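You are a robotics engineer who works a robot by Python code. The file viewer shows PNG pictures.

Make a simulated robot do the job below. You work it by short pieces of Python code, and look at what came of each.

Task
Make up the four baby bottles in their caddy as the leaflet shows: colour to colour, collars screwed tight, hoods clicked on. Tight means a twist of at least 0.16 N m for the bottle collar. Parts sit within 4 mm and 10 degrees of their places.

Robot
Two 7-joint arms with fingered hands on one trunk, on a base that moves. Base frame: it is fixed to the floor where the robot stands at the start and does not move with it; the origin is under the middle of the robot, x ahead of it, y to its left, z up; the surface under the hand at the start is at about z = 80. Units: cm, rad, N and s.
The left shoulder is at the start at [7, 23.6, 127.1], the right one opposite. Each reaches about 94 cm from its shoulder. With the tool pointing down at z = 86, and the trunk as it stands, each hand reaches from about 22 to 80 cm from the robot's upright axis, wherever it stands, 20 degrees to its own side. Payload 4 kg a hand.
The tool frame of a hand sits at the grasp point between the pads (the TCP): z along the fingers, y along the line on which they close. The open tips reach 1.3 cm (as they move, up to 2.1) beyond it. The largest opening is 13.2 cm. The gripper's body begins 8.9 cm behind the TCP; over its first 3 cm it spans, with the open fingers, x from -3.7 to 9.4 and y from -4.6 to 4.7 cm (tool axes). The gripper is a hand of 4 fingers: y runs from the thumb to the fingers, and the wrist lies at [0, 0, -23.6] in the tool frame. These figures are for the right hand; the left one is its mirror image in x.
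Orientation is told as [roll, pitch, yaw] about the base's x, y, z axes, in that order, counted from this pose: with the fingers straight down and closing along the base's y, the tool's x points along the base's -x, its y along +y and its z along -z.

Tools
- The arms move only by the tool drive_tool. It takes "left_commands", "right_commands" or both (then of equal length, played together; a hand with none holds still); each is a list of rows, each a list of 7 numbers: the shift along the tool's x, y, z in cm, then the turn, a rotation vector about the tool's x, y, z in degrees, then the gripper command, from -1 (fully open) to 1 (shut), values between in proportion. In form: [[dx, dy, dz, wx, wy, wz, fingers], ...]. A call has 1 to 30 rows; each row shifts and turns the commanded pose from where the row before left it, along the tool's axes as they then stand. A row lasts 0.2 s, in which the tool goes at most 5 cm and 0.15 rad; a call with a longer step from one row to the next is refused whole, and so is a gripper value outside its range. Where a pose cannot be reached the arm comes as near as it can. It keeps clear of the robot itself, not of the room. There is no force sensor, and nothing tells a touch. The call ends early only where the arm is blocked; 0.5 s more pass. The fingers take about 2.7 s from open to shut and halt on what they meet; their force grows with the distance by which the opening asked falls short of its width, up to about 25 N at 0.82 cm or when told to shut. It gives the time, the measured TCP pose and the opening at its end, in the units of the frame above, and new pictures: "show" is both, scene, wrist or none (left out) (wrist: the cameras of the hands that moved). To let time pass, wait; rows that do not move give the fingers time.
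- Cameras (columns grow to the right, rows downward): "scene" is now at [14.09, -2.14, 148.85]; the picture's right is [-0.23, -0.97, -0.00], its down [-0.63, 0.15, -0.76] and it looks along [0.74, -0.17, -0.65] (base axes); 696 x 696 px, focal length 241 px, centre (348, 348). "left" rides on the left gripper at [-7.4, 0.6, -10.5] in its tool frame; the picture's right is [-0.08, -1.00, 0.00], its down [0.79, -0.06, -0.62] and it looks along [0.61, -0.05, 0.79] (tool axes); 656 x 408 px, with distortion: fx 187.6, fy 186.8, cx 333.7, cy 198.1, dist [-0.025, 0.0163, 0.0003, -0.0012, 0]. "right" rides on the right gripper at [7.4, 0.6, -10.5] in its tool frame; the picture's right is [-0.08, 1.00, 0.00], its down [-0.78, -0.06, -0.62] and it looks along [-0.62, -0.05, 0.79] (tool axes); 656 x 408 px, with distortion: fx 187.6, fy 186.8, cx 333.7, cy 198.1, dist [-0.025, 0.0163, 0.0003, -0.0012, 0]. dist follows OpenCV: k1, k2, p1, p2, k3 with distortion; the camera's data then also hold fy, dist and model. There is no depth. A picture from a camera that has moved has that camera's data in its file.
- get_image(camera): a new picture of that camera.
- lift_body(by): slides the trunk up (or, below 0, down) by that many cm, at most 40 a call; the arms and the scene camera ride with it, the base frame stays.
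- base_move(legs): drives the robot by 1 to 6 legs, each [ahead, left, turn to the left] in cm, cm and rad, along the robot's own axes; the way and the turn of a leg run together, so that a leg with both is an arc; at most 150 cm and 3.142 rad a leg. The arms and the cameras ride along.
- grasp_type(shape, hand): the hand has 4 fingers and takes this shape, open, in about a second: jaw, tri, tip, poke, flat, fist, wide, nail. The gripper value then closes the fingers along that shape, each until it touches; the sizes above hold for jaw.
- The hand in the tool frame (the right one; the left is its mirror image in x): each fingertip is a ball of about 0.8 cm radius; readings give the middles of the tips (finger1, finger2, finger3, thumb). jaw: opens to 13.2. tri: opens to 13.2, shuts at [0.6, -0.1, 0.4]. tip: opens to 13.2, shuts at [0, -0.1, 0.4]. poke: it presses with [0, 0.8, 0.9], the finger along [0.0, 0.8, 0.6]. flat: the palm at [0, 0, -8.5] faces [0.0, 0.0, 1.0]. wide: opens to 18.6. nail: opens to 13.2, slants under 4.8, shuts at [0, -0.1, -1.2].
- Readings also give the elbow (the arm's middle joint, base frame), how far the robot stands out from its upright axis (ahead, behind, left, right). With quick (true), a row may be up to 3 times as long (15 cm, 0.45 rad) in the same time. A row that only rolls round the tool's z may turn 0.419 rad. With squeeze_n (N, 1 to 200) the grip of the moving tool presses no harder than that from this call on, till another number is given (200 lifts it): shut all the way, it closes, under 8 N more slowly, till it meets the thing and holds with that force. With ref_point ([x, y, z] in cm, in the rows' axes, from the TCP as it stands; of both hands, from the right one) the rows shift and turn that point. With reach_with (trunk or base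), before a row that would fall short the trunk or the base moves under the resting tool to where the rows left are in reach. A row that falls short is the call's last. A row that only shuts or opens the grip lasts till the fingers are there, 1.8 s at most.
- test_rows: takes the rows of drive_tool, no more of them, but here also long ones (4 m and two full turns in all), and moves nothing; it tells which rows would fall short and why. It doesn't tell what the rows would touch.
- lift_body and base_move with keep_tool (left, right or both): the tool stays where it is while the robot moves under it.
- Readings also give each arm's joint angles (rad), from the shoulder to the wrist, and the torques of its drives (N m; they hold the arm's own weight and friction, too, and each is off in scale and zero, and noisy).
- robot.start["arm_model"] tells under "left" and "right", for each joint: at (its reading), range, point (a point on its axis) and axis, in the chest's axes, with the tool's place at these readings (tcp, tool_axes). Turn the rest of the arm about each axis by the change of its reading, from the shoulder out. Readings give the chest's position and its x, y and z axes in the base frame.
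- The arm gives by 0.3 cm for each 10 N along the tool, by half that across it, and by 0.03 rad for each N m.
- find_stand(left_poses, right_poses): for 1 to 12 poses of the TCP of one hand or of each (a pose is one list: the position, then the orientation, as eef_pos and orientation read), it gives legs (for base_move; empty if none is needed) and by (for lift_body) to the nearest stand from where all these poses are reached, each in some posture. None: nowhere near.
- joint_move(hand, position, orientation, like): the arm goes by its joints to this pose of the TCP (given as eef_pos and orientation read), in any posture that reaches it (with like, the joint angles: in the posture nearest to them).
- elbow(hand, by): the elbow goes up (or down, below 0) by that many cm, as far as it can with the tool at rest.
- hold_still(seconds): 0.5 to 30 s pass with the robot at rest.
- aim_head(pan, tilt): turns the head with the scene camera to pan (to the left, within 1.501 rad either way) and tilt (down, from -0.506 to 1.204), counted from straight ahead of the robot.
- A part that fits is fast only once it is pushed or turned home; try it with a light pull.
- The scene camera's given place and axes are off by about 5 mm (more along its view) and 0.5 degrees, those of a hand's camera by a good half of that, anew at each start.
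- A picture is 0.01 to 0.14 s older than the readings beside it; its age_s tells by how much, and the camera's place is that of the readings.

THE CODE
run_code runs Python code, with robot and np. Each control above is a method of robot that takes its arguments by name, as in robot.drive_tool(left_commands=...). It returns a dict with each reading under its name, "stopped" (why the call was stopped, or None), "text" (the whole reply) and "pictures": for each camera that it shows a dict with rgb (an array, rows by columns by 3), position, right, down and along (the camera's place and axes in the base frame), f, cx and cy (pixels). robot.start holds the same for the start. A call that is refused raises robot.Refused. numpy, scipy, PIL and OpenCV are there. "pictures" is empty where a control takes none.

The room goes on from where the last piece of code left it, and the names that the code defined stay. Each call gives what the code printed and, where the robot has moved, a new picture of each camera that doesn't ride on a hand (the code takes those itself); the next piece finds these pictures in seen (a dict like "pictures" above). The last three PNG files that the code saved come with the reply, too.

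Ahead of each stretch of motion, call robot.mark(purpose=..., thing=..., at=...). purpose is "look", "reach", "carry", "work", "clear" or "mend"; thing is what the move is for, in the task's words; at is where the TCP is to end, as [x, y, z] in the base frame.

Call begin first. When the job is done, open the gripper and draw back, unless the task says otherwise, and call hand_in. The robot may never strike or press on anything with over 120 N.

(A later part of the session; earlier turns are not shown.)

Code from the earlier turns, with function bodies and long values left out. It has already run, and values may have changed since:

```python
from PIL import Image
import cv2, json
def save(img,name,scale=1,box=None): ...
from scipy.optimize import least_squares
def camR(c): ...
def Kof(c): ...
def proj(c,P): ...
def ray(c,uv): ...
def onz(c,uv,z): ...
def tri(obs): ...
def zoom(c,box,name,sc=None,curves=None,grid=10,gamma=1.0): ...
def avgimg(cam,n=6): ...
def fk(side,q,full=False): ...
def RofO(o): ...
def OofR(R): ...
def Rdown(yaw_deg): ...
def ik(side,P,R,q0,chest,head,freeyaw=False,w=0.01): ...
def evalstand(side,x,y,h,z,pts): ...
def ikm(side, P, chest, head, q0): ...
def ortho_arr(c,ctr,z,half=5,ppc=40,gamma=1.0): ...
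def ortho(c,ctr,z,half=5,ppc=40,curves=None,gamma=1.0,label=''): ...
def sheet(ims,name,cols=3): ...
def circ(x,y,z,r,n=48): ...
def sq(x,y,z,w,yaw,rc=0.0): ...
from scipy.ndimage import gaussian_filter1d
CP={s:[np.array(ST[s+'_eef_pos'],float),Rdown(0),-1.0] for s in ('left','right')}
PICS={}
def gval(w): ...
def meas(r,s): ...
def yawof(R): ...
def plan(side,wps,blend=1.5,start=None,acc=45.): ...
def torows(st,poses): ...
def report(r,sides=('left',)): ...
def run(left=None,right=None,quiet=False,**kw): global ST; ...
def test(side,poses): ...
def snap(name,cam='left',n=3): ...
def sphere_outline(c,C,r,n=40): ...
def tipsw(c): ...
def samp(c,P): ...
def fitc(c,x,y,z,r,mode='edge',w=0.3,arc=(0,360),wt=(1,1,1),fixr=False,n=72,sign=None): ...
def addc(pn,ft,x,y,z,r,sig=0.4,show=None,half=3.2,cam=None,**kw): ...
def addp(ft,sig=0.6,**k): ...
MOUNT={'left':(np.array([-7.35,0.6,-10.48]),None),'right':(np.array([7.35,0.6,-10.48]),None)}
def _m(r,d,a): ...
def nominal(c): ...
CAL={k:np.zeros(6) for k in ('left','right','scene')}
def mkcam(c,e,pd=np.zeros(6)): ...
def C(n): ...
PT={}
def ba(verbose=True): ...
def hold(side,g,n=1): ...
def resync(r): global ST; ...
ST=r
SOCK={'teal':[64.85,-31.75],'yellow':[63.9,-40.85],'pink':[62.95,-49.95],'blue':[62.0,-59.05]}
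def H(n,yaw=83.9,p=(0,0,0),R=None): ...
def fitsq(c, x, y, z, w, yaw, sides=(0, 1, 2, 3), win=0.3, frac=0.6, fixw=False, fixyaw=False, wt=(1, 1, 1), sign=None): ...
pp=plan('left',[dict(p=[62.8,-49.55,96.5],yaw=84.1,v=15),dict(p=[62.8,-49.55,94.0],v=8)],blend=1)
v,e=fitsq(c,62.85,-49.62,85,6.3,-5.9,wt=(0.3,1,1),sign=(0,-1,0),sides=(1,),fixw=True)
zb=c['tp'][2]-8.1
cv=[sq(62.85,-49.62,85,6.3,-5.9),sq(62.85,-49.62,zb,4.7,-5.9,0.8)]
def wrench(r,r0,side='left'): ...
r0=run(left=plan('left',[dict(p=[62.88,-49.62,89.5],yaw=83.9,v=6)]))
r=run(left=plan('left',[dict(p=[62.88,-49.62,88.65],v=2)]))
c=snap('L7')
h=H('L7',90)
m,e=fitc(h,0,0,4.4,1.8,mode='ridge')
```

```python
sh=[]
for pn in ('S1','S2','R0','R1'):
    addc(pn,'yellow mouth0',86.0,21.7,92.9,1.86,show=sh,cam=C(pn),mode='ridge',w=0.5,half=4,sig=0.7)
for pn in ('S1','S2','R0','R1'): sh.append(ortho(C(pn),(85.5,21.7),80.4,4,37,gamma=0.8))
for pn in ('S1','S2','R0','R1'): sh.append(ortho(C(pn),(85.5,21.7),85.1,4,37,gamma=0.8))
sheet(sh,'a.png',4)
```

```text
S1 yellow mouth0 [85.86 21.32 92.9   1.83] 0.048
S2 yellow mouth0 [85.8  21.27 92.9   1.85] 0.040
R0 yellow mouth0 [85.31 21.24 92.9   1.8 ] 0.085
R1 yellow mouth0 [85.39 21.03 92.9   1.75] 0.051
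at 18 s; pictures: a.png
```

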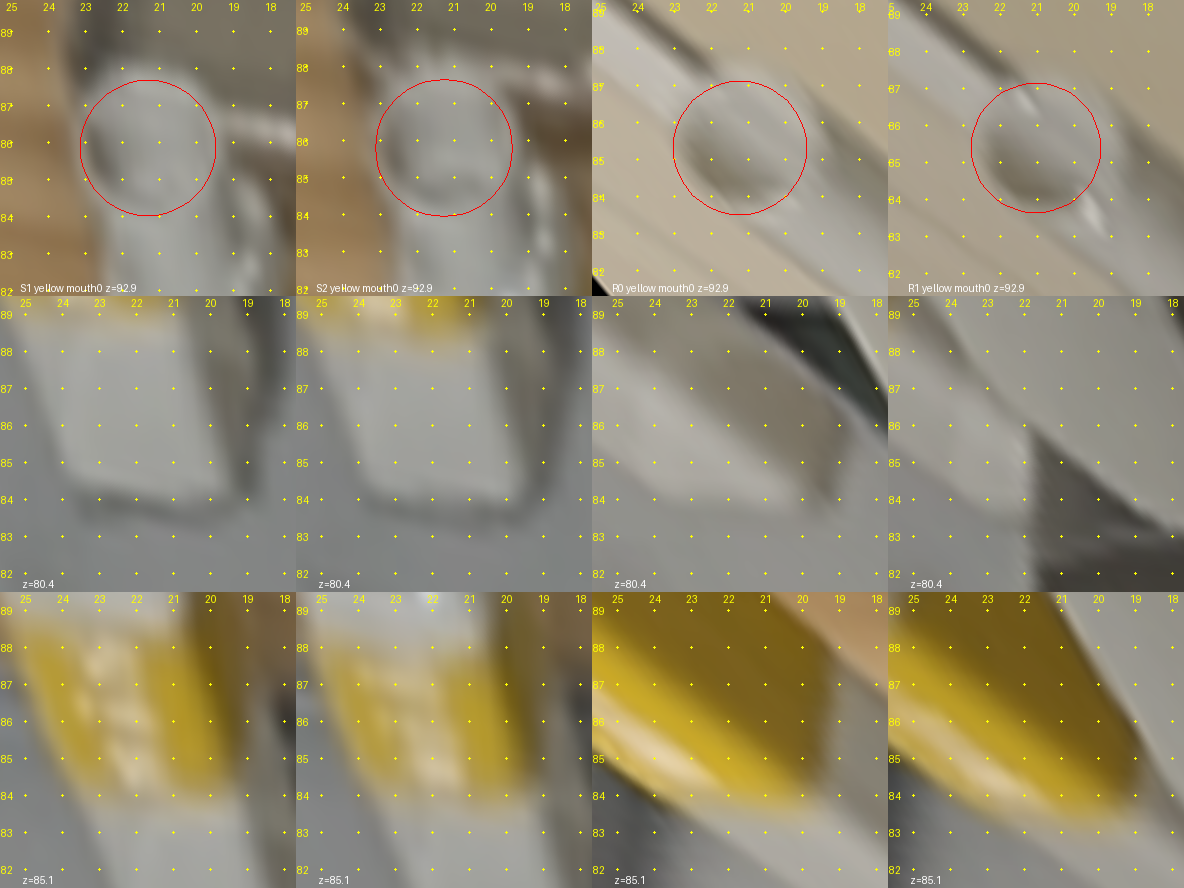

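```python
st=[CP['left'][0].copy(),CP['left'][1].copy(),gval(6.8)]
pp=plan('left',[dict(p=[62.88,-49.62,98.5],v=14),dict(p=[70,-22,99],v=22,g=gval(7.5)),dict(p=[78,8,99],v=22),dict(p=[85.9,21.2,96.5],yaw=83,v=18)],blend=2,start=st)
t=test('left',pp+plan('left',[dict(p=[85.9,21.2,88.5])],start=pp[-1]))
print(np.array([p[0] for p in pp[:8]]))
if t.startswith('every row'):
    robot.mark(purpose='clear',thing='pink bottle',at=[62.9,-49.6,98])
    run(left=[(CP['left'][0]+[0,0,0.2],CP['left'][1],gval(6.8))]+hold('left',gval(6.8),0)*0,quiet=True)
    print(ST['left_width'])
```

```text
29 rows: every row is in reach
left fingertips at the last pose, as now bent (base frame): [[83.5, 23.8, 87.7], [82.8, 21.6, 87.7], [82.8, 19.3, 87.7], [89.1, 20.8, 87.9]]
[[ 62.88 -49.62  89.91]
 [ 62.88 -49.62  92.5 ]
 [ 62.89 -49.58  95.17]
 [ 63.01 -49.11  97.39]
 [ 63.56 -46.98  98.47]
 [ 64.6  -42.96  98.62]
 [ 65.66 -38.85  98.7 ]
 [ 66.72 -34.73  98.77]]
4.68
at 18 s; pictures: scene
```

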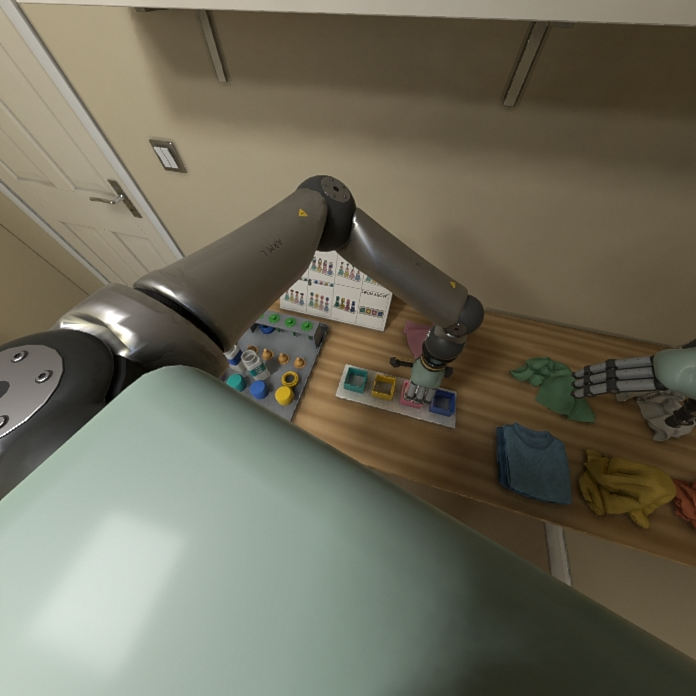

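```python
st=[CP['left'][0].copy(),CP['left'][1].copy(),gval(6.8)]
pp=plan('left',[dict(p=[62.88,-49.62,98.5],v=14),dict(p=[70,-22,99],v=22,g=gval(7.5)),dict(p=[78,8,99],v=22),dict(p=[85.9,21.2,96.5],yaw=83,v=18)],blend=2,start=st)
robot.mark(purpose='reach',thing='yellow bottle',at=[85.9,21.2,88.5])
r=run(left=hold('left',gval(6.8))+pp)
c=snap('L8'); snap('R5','right'); snap('S5','scene'); save(c['rgb'],'a.png',2)
sh=[]
v=addc('L8','yellow mouth0',85.9,21.2,92.9,1.86,show=sh,cam=C('L8'),mode='ridge',w=0.5,half=4)
sh+= [ortho(C('L8'),v[:2],z,4,37,gamma=0.8,curves=[sq(v[0],v[1],z,4.7,-7,0.8)]) for z in (89.2,85.1,80.4)]
for pn in ('R5','S5'): addc(pn,'pink mouth1',62.85,-49.6,93.35,1.86,show=sh,cam=C(pn),mode='ridge',w=0.5,half=4)
sheet(sh,'b.png',4)
```

```text
left t 24.7 pos [85.67 21.54 96.23] yaw 83.0 err [-0.23  0.34 -0.27] [-0.18 -0.04  0.02] w 7.37 stop None
   q [1.674, 1.129, -2.258, 0.677, -1.203, 0.485, -1.737] tq [16.83, -1.21, 4.97, -3.84, -0.09, -0.17, 0.19] chest z 134.58 elbow [59.93, 9.29, 134.44]
L8 yellow mouth0 [85.77 21.22 92.9   1.84] 0.011
R5 pink mouth1 [ 62.73 -49.46  93.35   1.88] 0.024
S5 pink mouth1 [ 62.83 -49.78  93.35   1.89] 0.025
at 25 s; pictures: scene, a.png, b.png
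```

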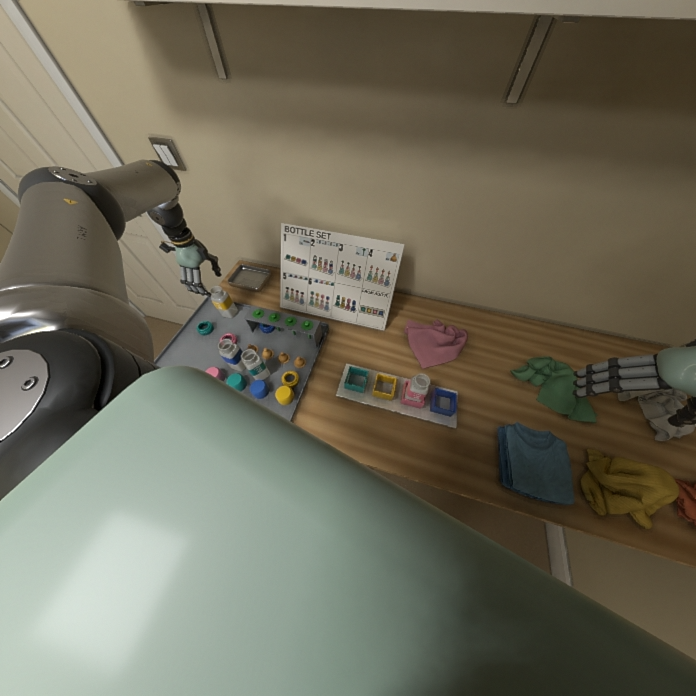

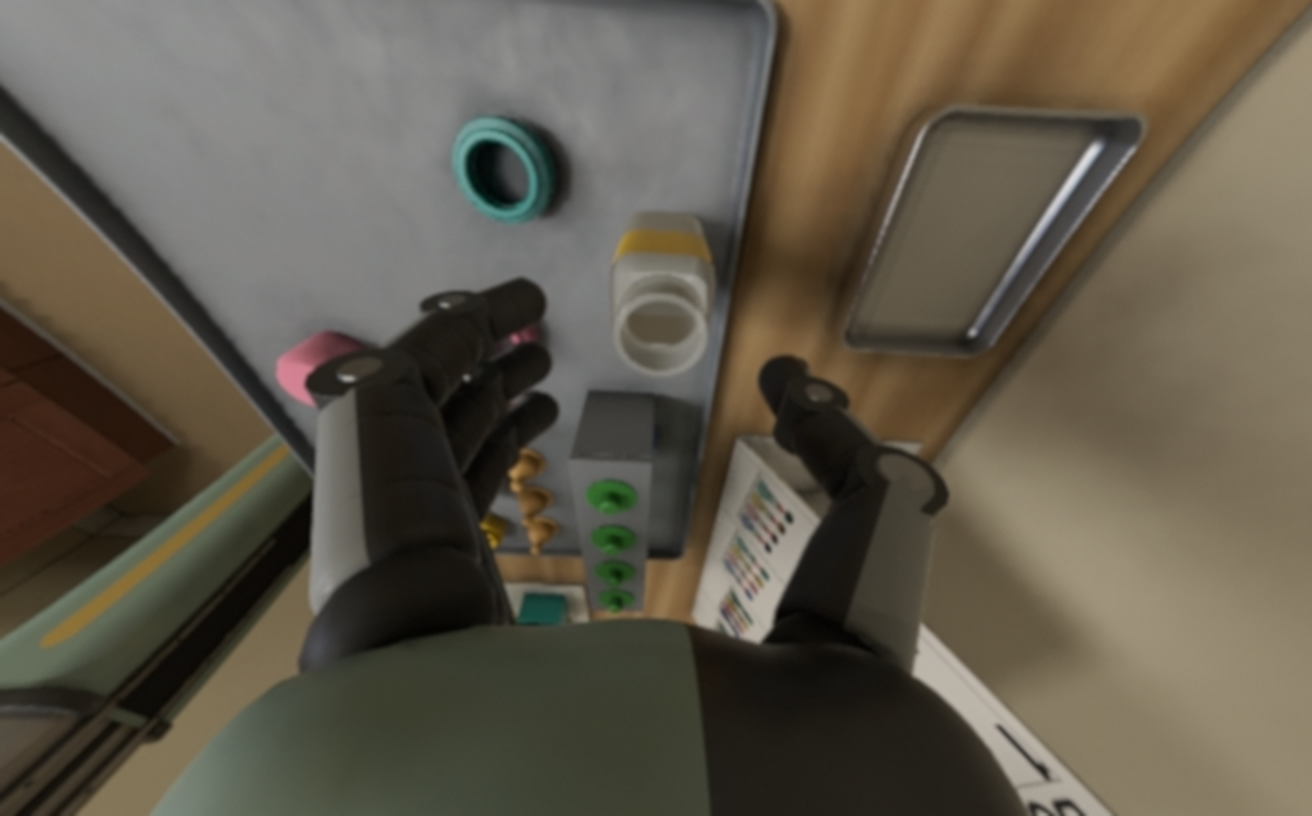

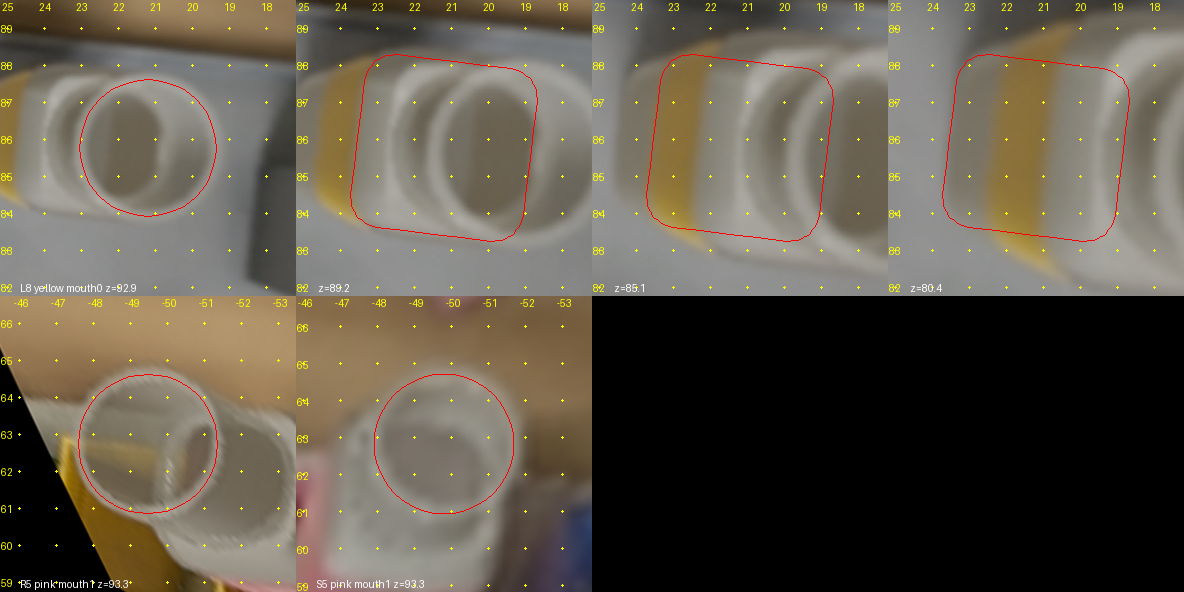

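```python
def tcp_of(n):
    c=PICS[n]; C(n); p,R=c['nom']; mp,mR=MOUNT[c['cam']]; Rt=R.T@mR; return p-Rt@mp
def offs(n): return tcp_of(n)-PICS[n]['cp'][0]
def go(wps,side='left',pre=None,blend=1.5,check=True,**kw):
    pre=list(pre or []); pp=pre+plan(side,wps,blend=blend,start=(pre[-1] if pre else None))
    if check:
        q=[pp[int(round(i))] for i in np.linspace(0,len(pp)-1,min(30,len(pp)))]
        t=robot.test_rows(**{side+'_commands':torows(CP[side],q)})['text']
        if not t.startswith('every row'): print(t); raise RuntimeError('not in reach')
    return run(**{side:pp},**kw)
o=offs('L8'); print(o)
g=np.array([85.77,21.22,88.5])-o
robot.mark(purpose='reach',thing='yellow bottle',at=[85.77,21.22,88.5])
pp=plan('left',[dict(p=g+[0,0,5],yaw=83.8,v=12),dict(p=g,v=10,g=gval(6.6))],blend=0.8)
r=run(left=pp+[(pp[-1][0],pp[-1][1],1.0)],squeeze_n=12); print(r['left_fingertips'])
snap('L9'); h=H('L9',90); m,e=fitc(h,0,0,4.4,1.8,mode='ridge'); print('mouth',m,e,'tcp',tcp_of('L9'))
SOCK['pink']=[62.85,-49.6]; SOCK['yellow']=[63.78,-40.6]
if 4.1<r['left_width']<4.7:
    robot.mark(purpose='carry',thing='yellow bottle',at=[63.78,-40.6,88.9])
    r=go([dict(p=g+[0,0,7],v=12),dict(p=[80,17,103],v=18),dict(p=[72,-10,103],v=22),dict(p=[63.85,-40.7,100],yaw=84,v=22),dict(p=[63.85,-40.7,94.1],v=10)],blend=1.8)
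    snap('L10'); c=C('L10'); zb=tcp_of('L10')[2]-8.1; print(offs('L10'))
    cv=[sq(*SOCK['yellow'],85,6.3,-5.9),sq(*SOCK['yellow'],zb,4.7,-5.9,0.8)]
    zoom(c,(260,30,400,200),'a.png',curves=cv,gamma=0.6)
    save(c['rgb'],'b.png',2)
```

```text
[-0.23  0.29 -0.27]
left t 27.5 pos [85.94 20.88 88.3 ] yaw 83.5 err [-0.06 -0.05 -0.47] [-0.22  0.14 -0.26] w 4.6 stop None
   q [1.401, 1.037, -2.22, 0.552, -1.0, 0.599, -1.627] tq [17.56, 4.36, 3.47, -4.69, -0.02, -0.17, 0.19] chest z 134.58 elbow [60.75, 6.55, 129.32]
[[-2.38, 2.87, 0.53], [-0.04, 3.29, 0.49], [2.32, 2.68, 0.66], [0.01, -3.51, 0.39]]
mouth [0.16 0.1  4.4  1.87] 0.018267402577468284 tcp [85.9  20.93 88.29]
left t 33.6 pos [ 63.81 -40.42  94.16] yaw 83.8 err [-0.04  0.28  0.06] [-0.11  0.07 -0.18] w 4.24 stop None
   q [1.749, 0.353, -2.101, 1.944, -1.07, -0.01, 0.201] tq [21.99, 1.47, 8.31, -0.31, 0.02, -0.1, 0.13] chest z 134.74 elbow [67.98, -15.88, 138.99]
[-0.06  0.24  0.04]
at 34 s; pictures: scene, a.png, b.png
```

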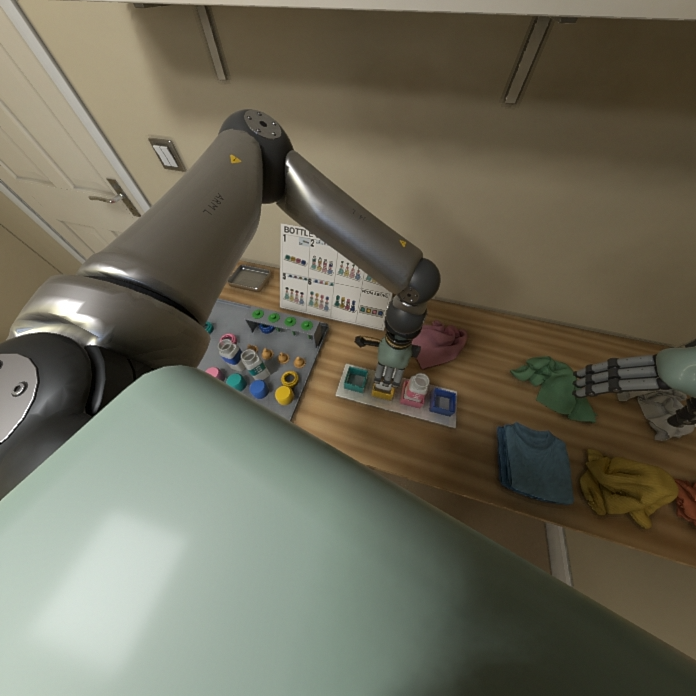

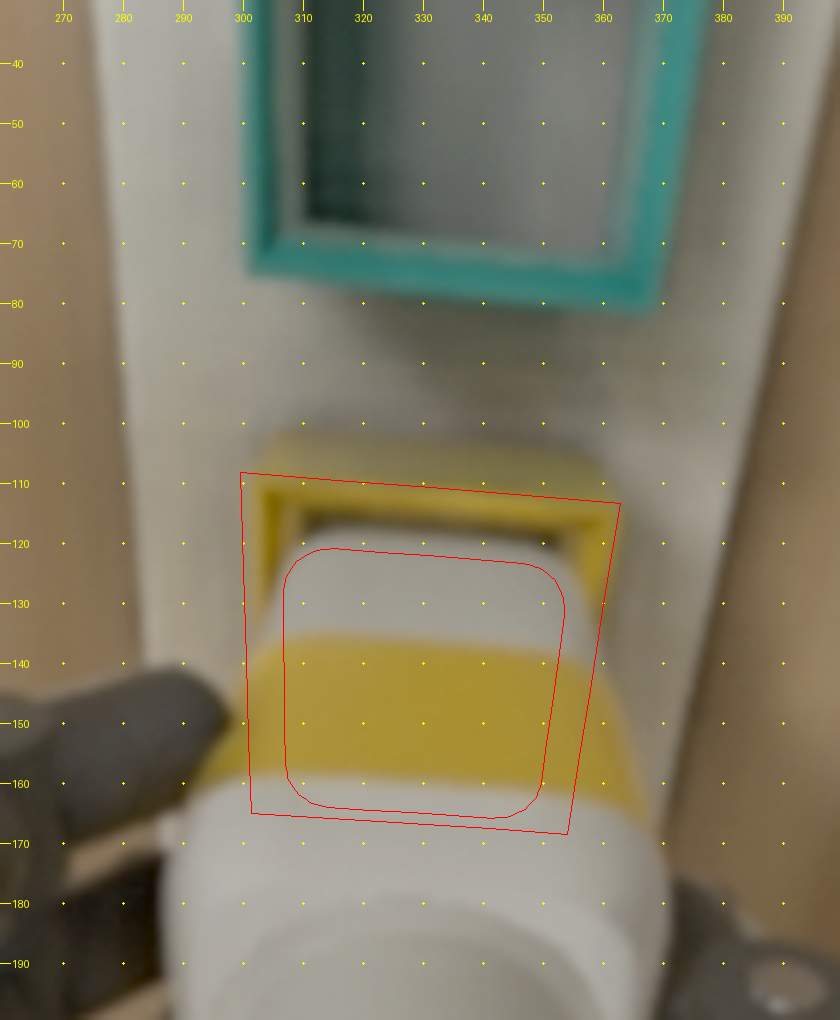

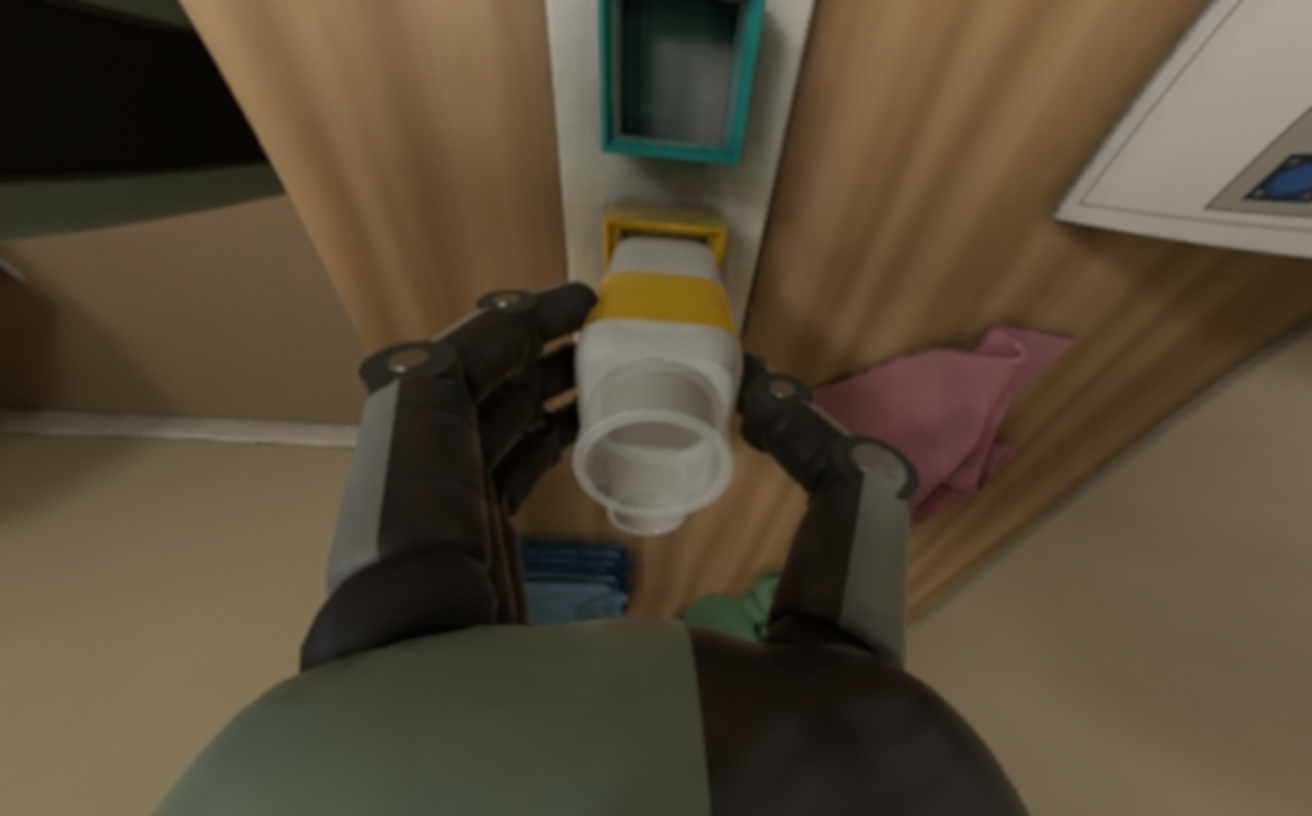

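```python
c=C('L10'); print(fitsq(c,64.7,-31.6,85,6.3,-5.9,sides=(0,2,3),sign=(0,1,0),frac=0.5,fixw=True))
h=H('L10',90); print('mouth',fitc(h,0,0,4.6,1.8,mode='ridge'))
p=CP['left'][0]+[-0.03,-0.33,0]
r0=go([dict(p=[p[0],p[1],93.3],yaw=84.1,v=4),dict(p=[p[0],p[1],89.3],v=6)],blend=0.3)
r=go([dict(p=[p[0],p[1],88.5],v=2)]); print(wrench(r,r0))
snap('L11'); zoom(C('L11'),(240,60,420,270),'a.png',gamma=0.6)
```

```text
(array([ 64.87, -31.66,  85.  ,   6.3 ,  -6.35]), np.float64(0.01872411237663818))
mouth (array([0.03, 0.38, 4.6 , 1.83]), np.float64(0.03337923298016732))
left t 35.0 pos [ 63.8  -40.86  89.26] yaw 83.8 err [-0.02  0.17 -0.04] [-0.11  0.07 -0.28] w 4.24 stop None
   q [1.648, 0.314, -2.142, 1.855, -1.021, -0.077, 0.154] tq [21.69, 1.48, 7.82, 0.11, 0.15, -0.19, 0.13] chest z 134.74 elbow [67.99, -17.09, 135.58]
left t 35.7 pos [ 63.72 -40.88  88.84] yaw 83.8 err [-0.1   0.15  0.34] [-0.11  0.01 -0.28] w 4.27 stop None
   q [1.637, 0.312, -2.145, 1.847, -1.014, -0.086, 0.148] tq [17.49, 0.32, 5.98, 0.18, 0.17, -0.02, 0.12] chest z 134.66 elbow [68.2, -17.22, 135.21]
[-1.01 -1.6  -9.16  0.48 -0.1  -0.01]
at 36 s; pictures: scene, a.png
```

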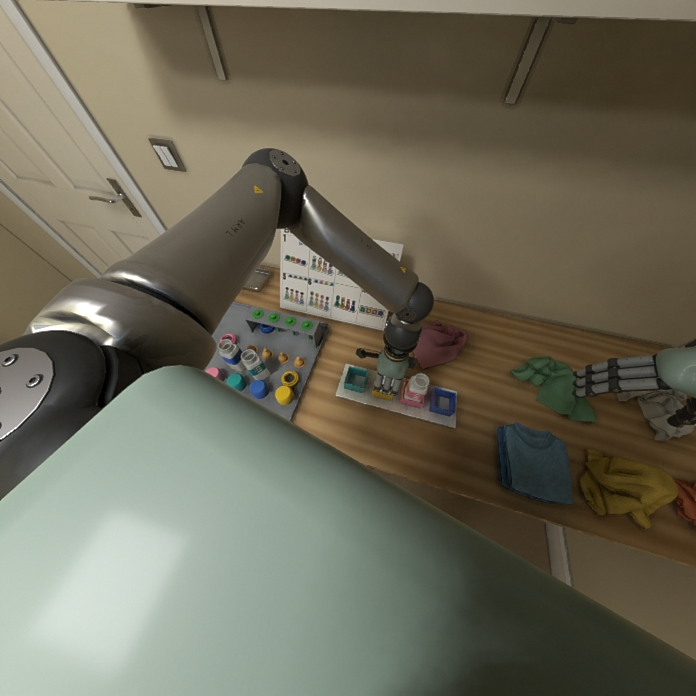

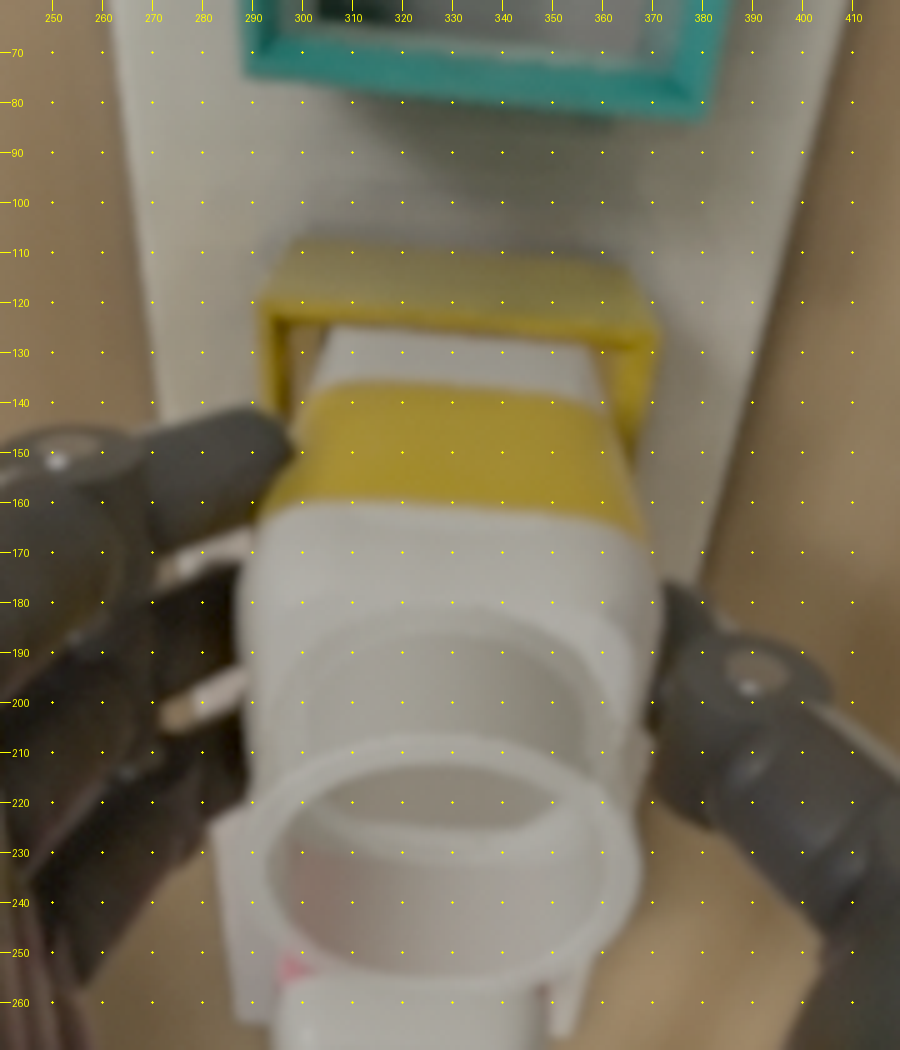

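```python
# leaflet plane from its corners
BR=PT['leaflet BR']
c0=C('S0'); c5=C('S5')
TR=tri([(c0,(389.6,276)),(c5,(404,244.5))]); TL=tri([(c0,(285,279.8)),(c5,(281.5,223.3))]); BL=tri([(c0,(291.8,353.5)),(c5,(280,309))]); print(BR,TR,TL,BL)
ex=(TR[0]-TL[0]); W=np.linalg.norm(ex); ex/=W; ey=(BR-TR[0]); ey-=ex*(ey@ex); Hh=np.linalg.norm(ey); ey/=Hh; print(W,Hh)
def leaf(c,u0,u1,v0,v1,ppc=30):
    U,V=np.meshgrid(np.arange(u0,u1,1/ppc),np.arange(v0,v1,1/ppc)); P=TL[0]+U.reshape(-1,1)*ex+V.reshape(-1,1)*ey
    uv=proj(c,P).astype(np.float32); a=(255*(c['rgb']/255.)**0.8).astype(np.uint8)
    return Image.fromarray(cv2.remap(a,uv[:,0].reshape(U.shape),uv[:,1].reshape(U.shape),cv2.INTER_CUBIC))
sheet([leaf(C(n),W*0.25,W,0,Hh,24) for n in ('L1','L2','L3','L4')],'a.png',2)
print(proj(C('L8'),[64.9,8.1,87]),proj(C('L9'),[64.9,8.1,87]))
```

```text
[ 88.02 -39.03  80.54] (array([102.45, -40.74, 106.46]), [[-0.1, -0.1], [0.0, 0.2]]) (array([107.06,   0.92, 106.75]), [[0.2, 0.3], [-0.2, -0.4]]) (array([90.92,  2.49, 81.83]), [[1.0, 1.3], [-0.7, -1.6]])
41.919703708987804 29.717973098345666
[[201.83 229.01]] [[159.97 273.61]]
at 36 s; pictures: a.png
```

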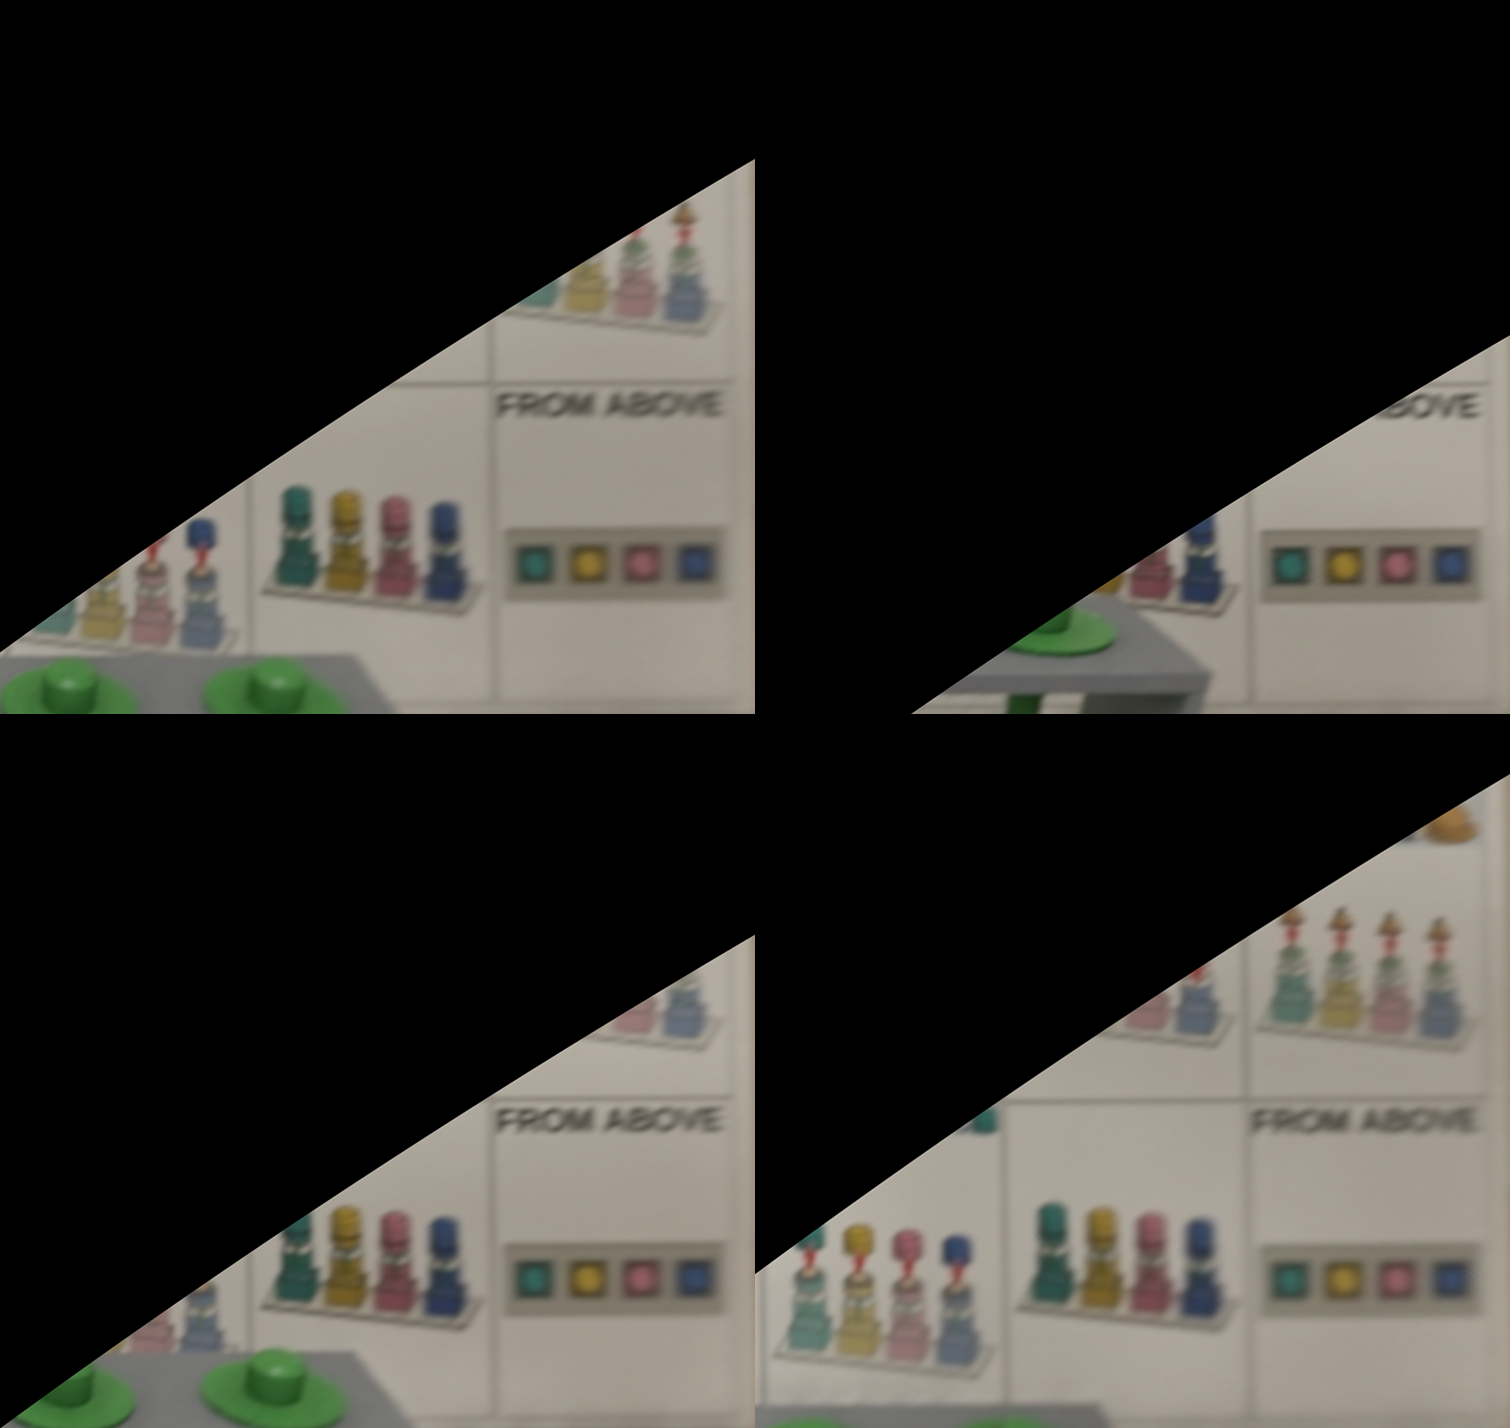

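```python
def release(w,ease=0.25):
    p,R,g=CP['left']; return [(p+[0,0,ease],R,g),(p+[0,0,ease],R,gval(w))]
robot.mark(purpose='reach',thing='blue bottle',at=[64.9,8.15,88.5])
p=CP['left'][0]
r=go([dict(p=[p[0],p[1],98],v=14),dict(p=[66,-15,98],v=22,g=gval(7.5)),dict(p=[65.0,7.9,96.7],yaw=81,v=20)],pre=release(6.8),blend=1.8)
c=snap('L12'); snap('S6','scene'); snap('R6','right'); save(c['rgb'],'a.png',2)
sh=[]
v=addc('L12','blue mouth0',64.9,8.15,92.9,1.86,show=sh,cam=C('L12'),mode='ridge',w=0.4,half=4)
sh+= [ortho(C('L12'),v[:2],z,4,37,gamma=0.8,curves=[sq(v[0],v[1],z,4.7,-9,0.8)]) for z in (89.2,85.1,80.4)]
addc('L12','teal mouth0',62.64,-0.1,92.9,1.86,show=sh,cam=C('L12'),mode='ridge',w=0.4,half=4)
sh+= [ortho(C('L0'),(62.64,-0.1),z,4,37,gamma=0.8,curves=[sq(62.64,-0.1,z,4.7,-39,0.8)]) for z in (89.2,85.1,80.4)]
sheet(sh,'b.png',4); print(offs('L12'))
```

```text
left t 41.6 pos [64.82  8.13 96.52] yaw 81.1 err [-0.18  0.23 -0.18] [-0.31 -0.13  0.07] w 7.42 stop None
   q [1.517, 1.808, -1.761, 2.016, -1.339, -0.089, -1.197] tq [5.38, 2.63, 8.57, 0.49, -0.02, -0.22, 0.2] chest z 134.9 elbow [39.67, 20.7, 134.65]
L12 blue mouth0 [65.04  8.16 92.9   1.85] 0.010
L12 teal mouth0 [62.78  0.01 92.9   1.84] 0.012
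[-0.23  0.19 -0.12]
at 42 s; pictures: scene, a.png, b.png
```

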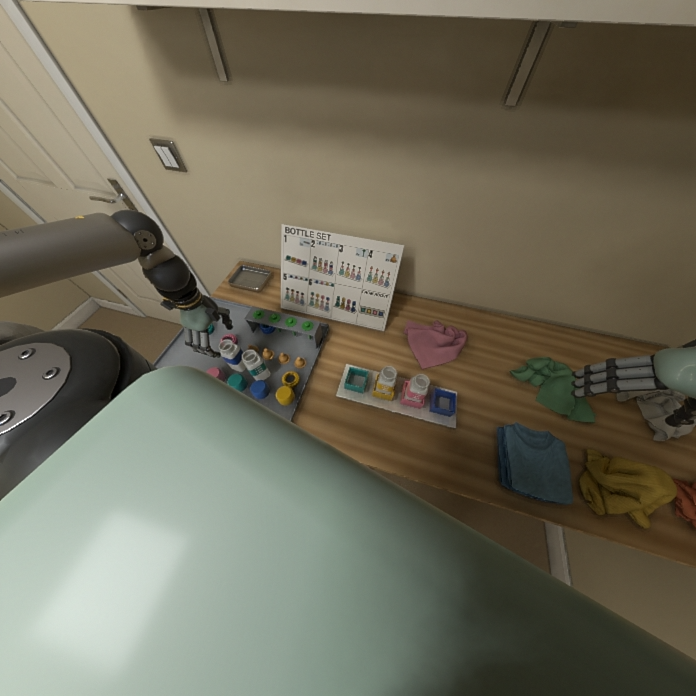

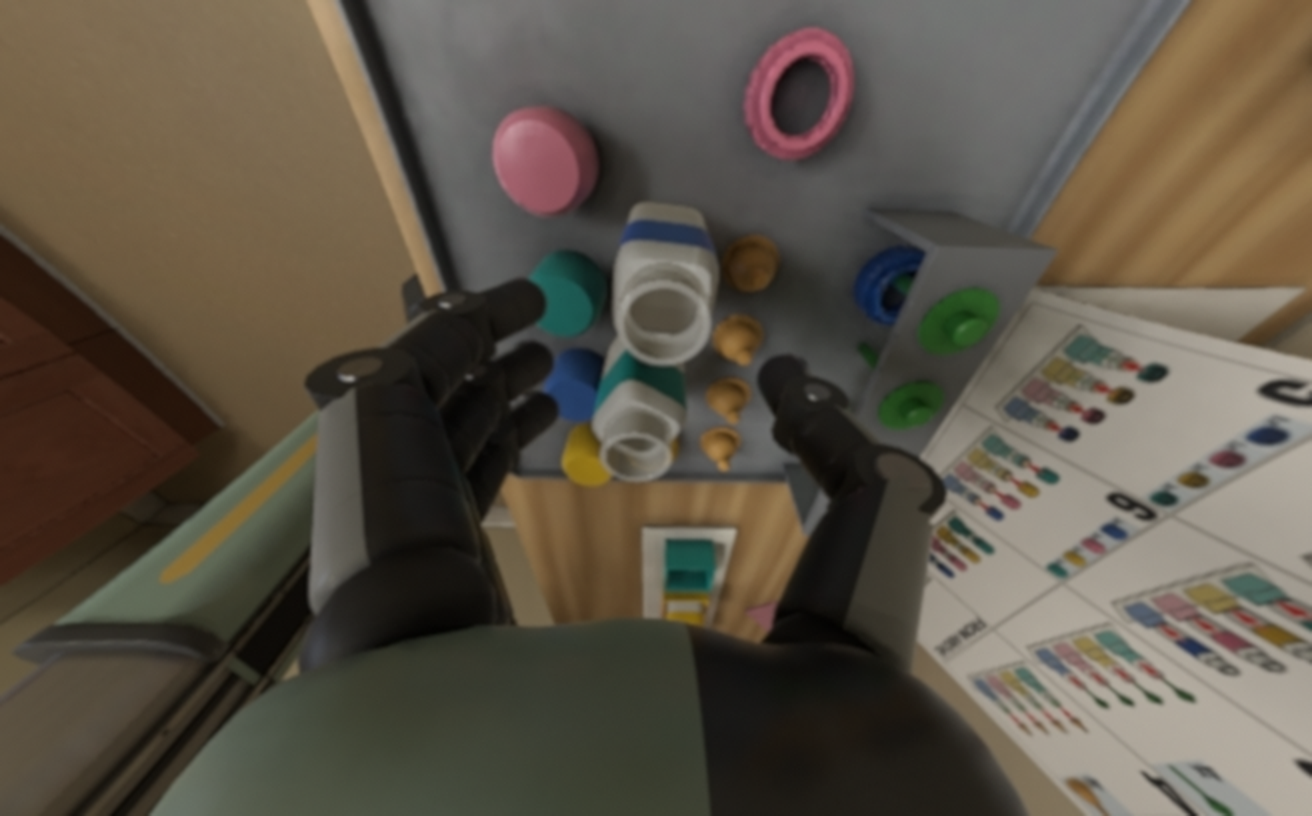

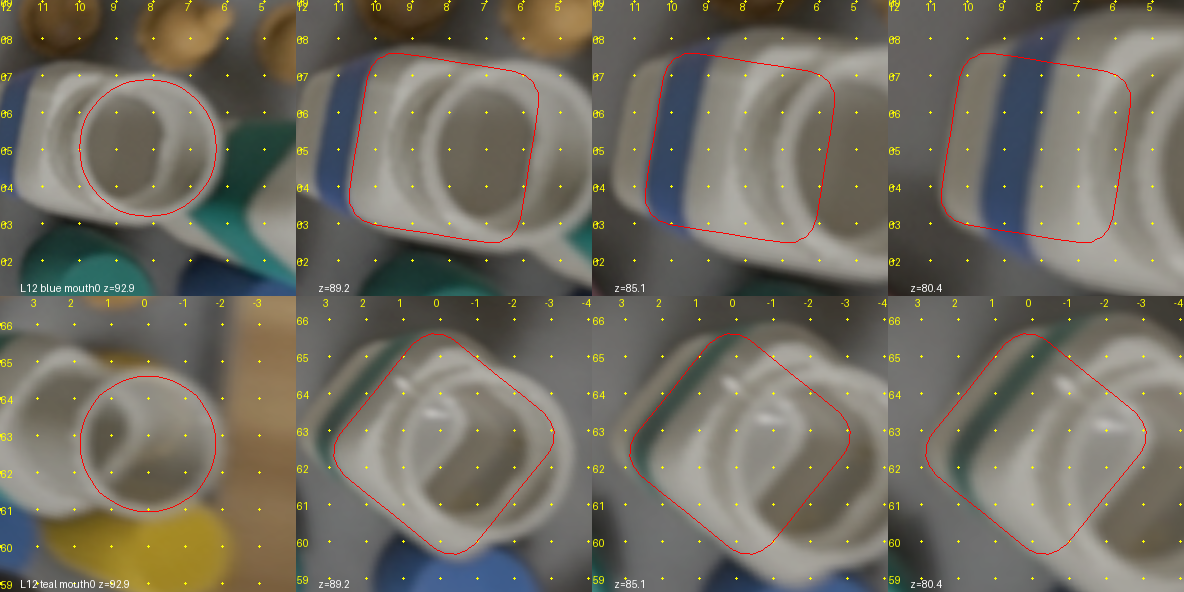

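```python
SOCK['teal']=[64.8,-31.65]; SOCK['yellow']=[63.83,-40.62]; SOCK['pink']=[62.86,-49.6]; SOCK['blue']=[61.89,-58.57]; CYAW=-6.1
def pick_bottle(name,hov,xy,yaw):
    g=np.array([xy[0],xy[1],88.5])-offs(hov)
    robot.mark(purpose='reach',thing=name+' bottle',at=[xy[0],xy[1],88.5])
    pp=plan('left',[dict(p=g+[0,0,5],yaw=yaw,v=12),dict(p=g,v=10,g=gval(6.6))],blend=0.8)
    r=run(left=pp+[(pp[-1][0],pp[-1][1],1.0)],squeeze_n=12); print(r['left_fingertips'])
    snap(hov+'g'); print('tcp',tcp_of(hov+'g'))
    assert 4.1<r['left_width']<4.75
    return g,tcp_of(hov+'g')[2]-80.4
def bottle_hover(name,pic,dz):
    snap(pic); c=C(pic); zb=tcp_of(pic)[2]-dz; print('offs',offs(pic))
    h=H(pic,90+CYAW); m,e=fitc(h,0,0,12.5-dz,1.85,mode='ridge',w=0.4); print('mouth in hand',m,'-> world',m[:2]+tcp_of(pic)[:2],'socket',SOCK[name])
    cv=[sq(*SOCK[name],85,6.3,CYAW),sq(*SOCK[name],zb,4.7,CYAW,0.8)]
    zoom(c,(260,60,400,200),'a.png',curves=cv,gamma=0.6)
g,dz=pick_bottle('blue','L12',(65.04,8.16),80)
robot.mark(purpose='carry',thing='blue bottle',at=SOCK['blue']+[88.9])
s=np.array(SOCK['blue'])+[0.05,-0.2]
r=go([dict(p=g+[0.5,0,15],v=14),dict(p=[68,-15,103.5],v=22),dict(p=[s[0],s[1],103.5],yaw=84,v=22),dict(p=[s[0],s[1],94.1],v=10)],blend=1.5)
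bottle_hover('blue','L13',dz); snap('R7','right'); save(PICS['R7']['rgb'],'b.png',2)
```

```text
left t 44.3 pos [65.06  8.14 88.4 ] yaw 80.0 err [-0.21  0.17 -0.22] [-0.4   0.01 -0.01] w 4.43 stop None
   q [1.381, 1.696, -1.92, 1.895, -1.045, -0.136, -1.255] tq [6.95, 4.69, 7.82, 0.49, 0.01, -0.18, 0.16] chest z 134.9 elbow [43.26, 19.37, 134.21]
[[-2.28, 2.97, 0.48], [0.02, 3.23, 0.59], [2.31, 2.67, 0.58], [0.0, -3.43, 0.37]]
tcp [65.04  8.04 88.48]
left hand would fall short: row 17, 18, 19, 20, 21, 22, 23, 24, 25, 26, 27 (row 17: joint 1, 2 at its end (1 is at the shoulder); short by 2.9 cm and 0.0 rad; another posture of the arm reaches the last pose; with reach_with the robot looks for a place from which the rows are in reach)
left fingertips at the last pose, as now bent (base frame): [[59.2, -56.0, 93.7], [58.7, -58.3, 93.6], [59.0, -60.6, 93.6], [65.3, -59.0, 93.8]]
Traceback (most recent call last):
  File "code33", line 19, in <module>
    r=go([dict(p=g+[0.5,0,15],v=14),dict(p=[68,-15,103.5],v=22),dict(p=[s[0],s[1],103.5],yaw=84,v=22),dict(p=[s[0],s[1],94.1],v=10)],blend=1.5)
  File "code29", line 10, in go
    if not t.startswith('every row'): print(t); raise RuntimeError('not in reach')
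                                                ^^^^^^^^^^^^^^^^^^^^^^^^^^^^^^^^^^
RuntimeError: not in reach
at 44 s; pictures: scene
```

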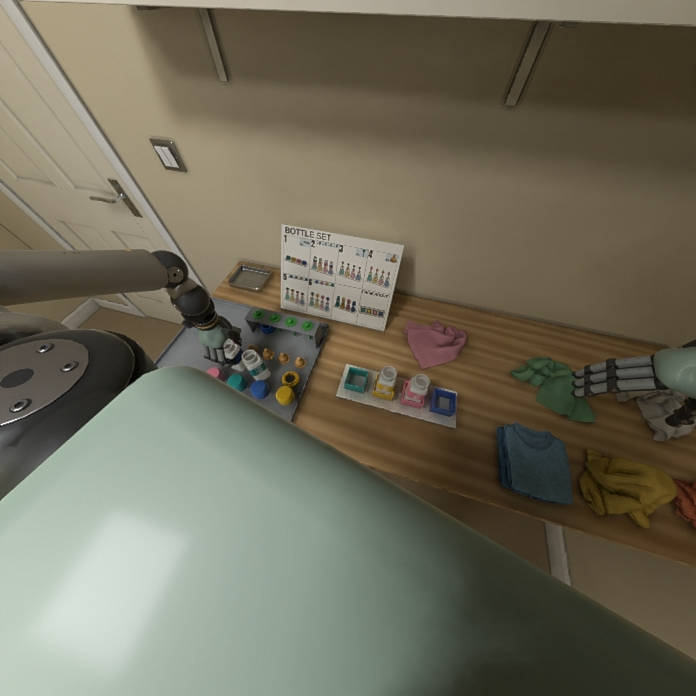

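```python
def tst(wps,side='left',pre=None,blend=1.5):
    pre=list(pre or []); pp=pre+plan(side,wps,blend=blend,start=(pre[-1] if pre else None))
    q=[pp[int(round(i))] for i in np.linspace(0,len(pp)-1,min(30,len(pp)))]
    t=robot.test_rows(**{side+'_commands':torows(CP[side],q)})['text'].split('\n')[0]
    import re
    m=re.search(r'\(row (\d+)',t); return t[:40]+(' ... at %s '%q[int(m.group(1))-1][0]+t[m.start():m.start()+110] if m else '')
end=[dict(p=[s[0],s[1],103],yaw=84,v=22),dict(p=[s[0],s[1],94.1],v=10)]
for mid in ([[65.3,8,94],[72,4,99],[72,-15,100],[68,-35,103]],[[65.3,8,94],[71,5,96],[70,-15,96],[68,-30,103]],[[65.3,8,103],[74,-5,103],[72,-25,103]],[[65.3,8,94],[71.5,5,95],[70,-20,95],[72,-45,95]]):
    print(mid,tst([dict(p=p) for p in mid]+end))
print(tst([dict(p=p) for p in [[65.3,8,94.5],[71.5,5,95],[70,-20,95],[72,-35,95],[70,-55,95],[s[0],s[1],95]]]))
```

```text
[[65.3, 8, 94], [72, 4, 99], [72, -15, 100], [68, -35, 103]] every row is in reach
[[65.3, 8, 94], [71, 5, 96], [70, -15, 96], [68, -30, 103]] every row is in reach
[[65.3, 8, 103], [74, -5, 103], [72, -25, 103]] left hand would fall short: row 16, 17,  ... at [ 68.87 -35.5  103.  ] (row 16: joint 1, 2 at its end (1 is at the shoulder); short by 1.8 cm and 0.0 rad; another posture of the arm
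[[65.3, 8, 94], [71.5, 5, 95], [70, -20, 95], [72, -45, 95]] every row is in reach
every row is in reach
at 44 s; pictures: scene
```

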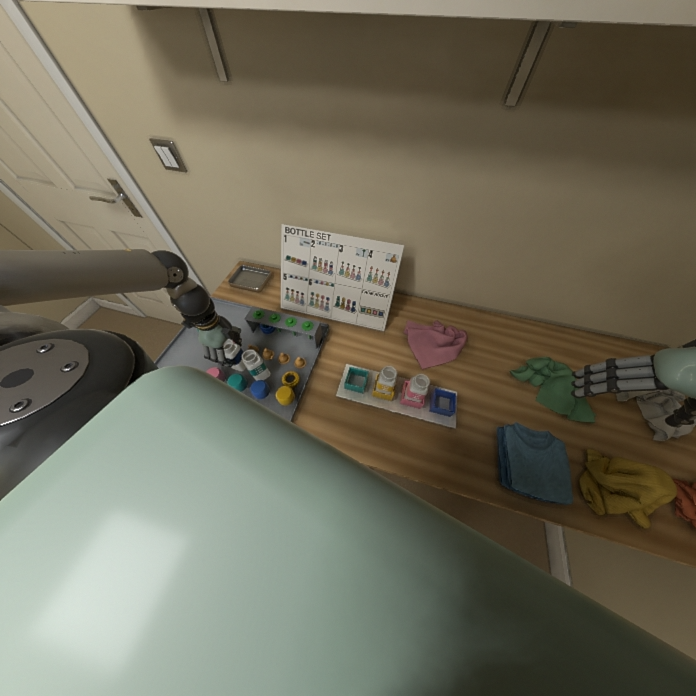

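```python
r=go([dict(p=[g[0],g[1],95],v=12),dict(p=[72,5,98.5],v=18),dict(p=[72,-15,99.5],v=22),dict(p=[68,-35,103.3],v=22),dict(p=[s[0],s[1],103.3],yaw=84,v=22),dict(p=[s[0],s[1],94.1],v=10)],blend=1.4)
bottle_hover('blue','L13',dz); snap('R7','right'); save(PICS['R7']['rgb'],'b.png',2)
```

```text
left t 50.7 pos [ 61.95 -58.61  94.05] yaw 83.8 err [ 0.01  0.16 -0.05] [-0.27  0.2  -0.23] w 4.13 stop None
   q [1.646, -0.129, -1.997, 1.388, -1.147, 0.148, 0.188] tq [22.58, 2.39, 8.45, -1.23, -0.09, -0.19, 0.22] chest z 135.15 elbow [63.44, -31.78, 136.41]
offs [-0.03  0.14  0.04]
mouth in hand [-0.09  0.43  4.42  1.87] -> world [ 61.82 -58.2 ] socket [61.89, -58.57]
at 51 s; pictures: scene, a.png, b.png
```

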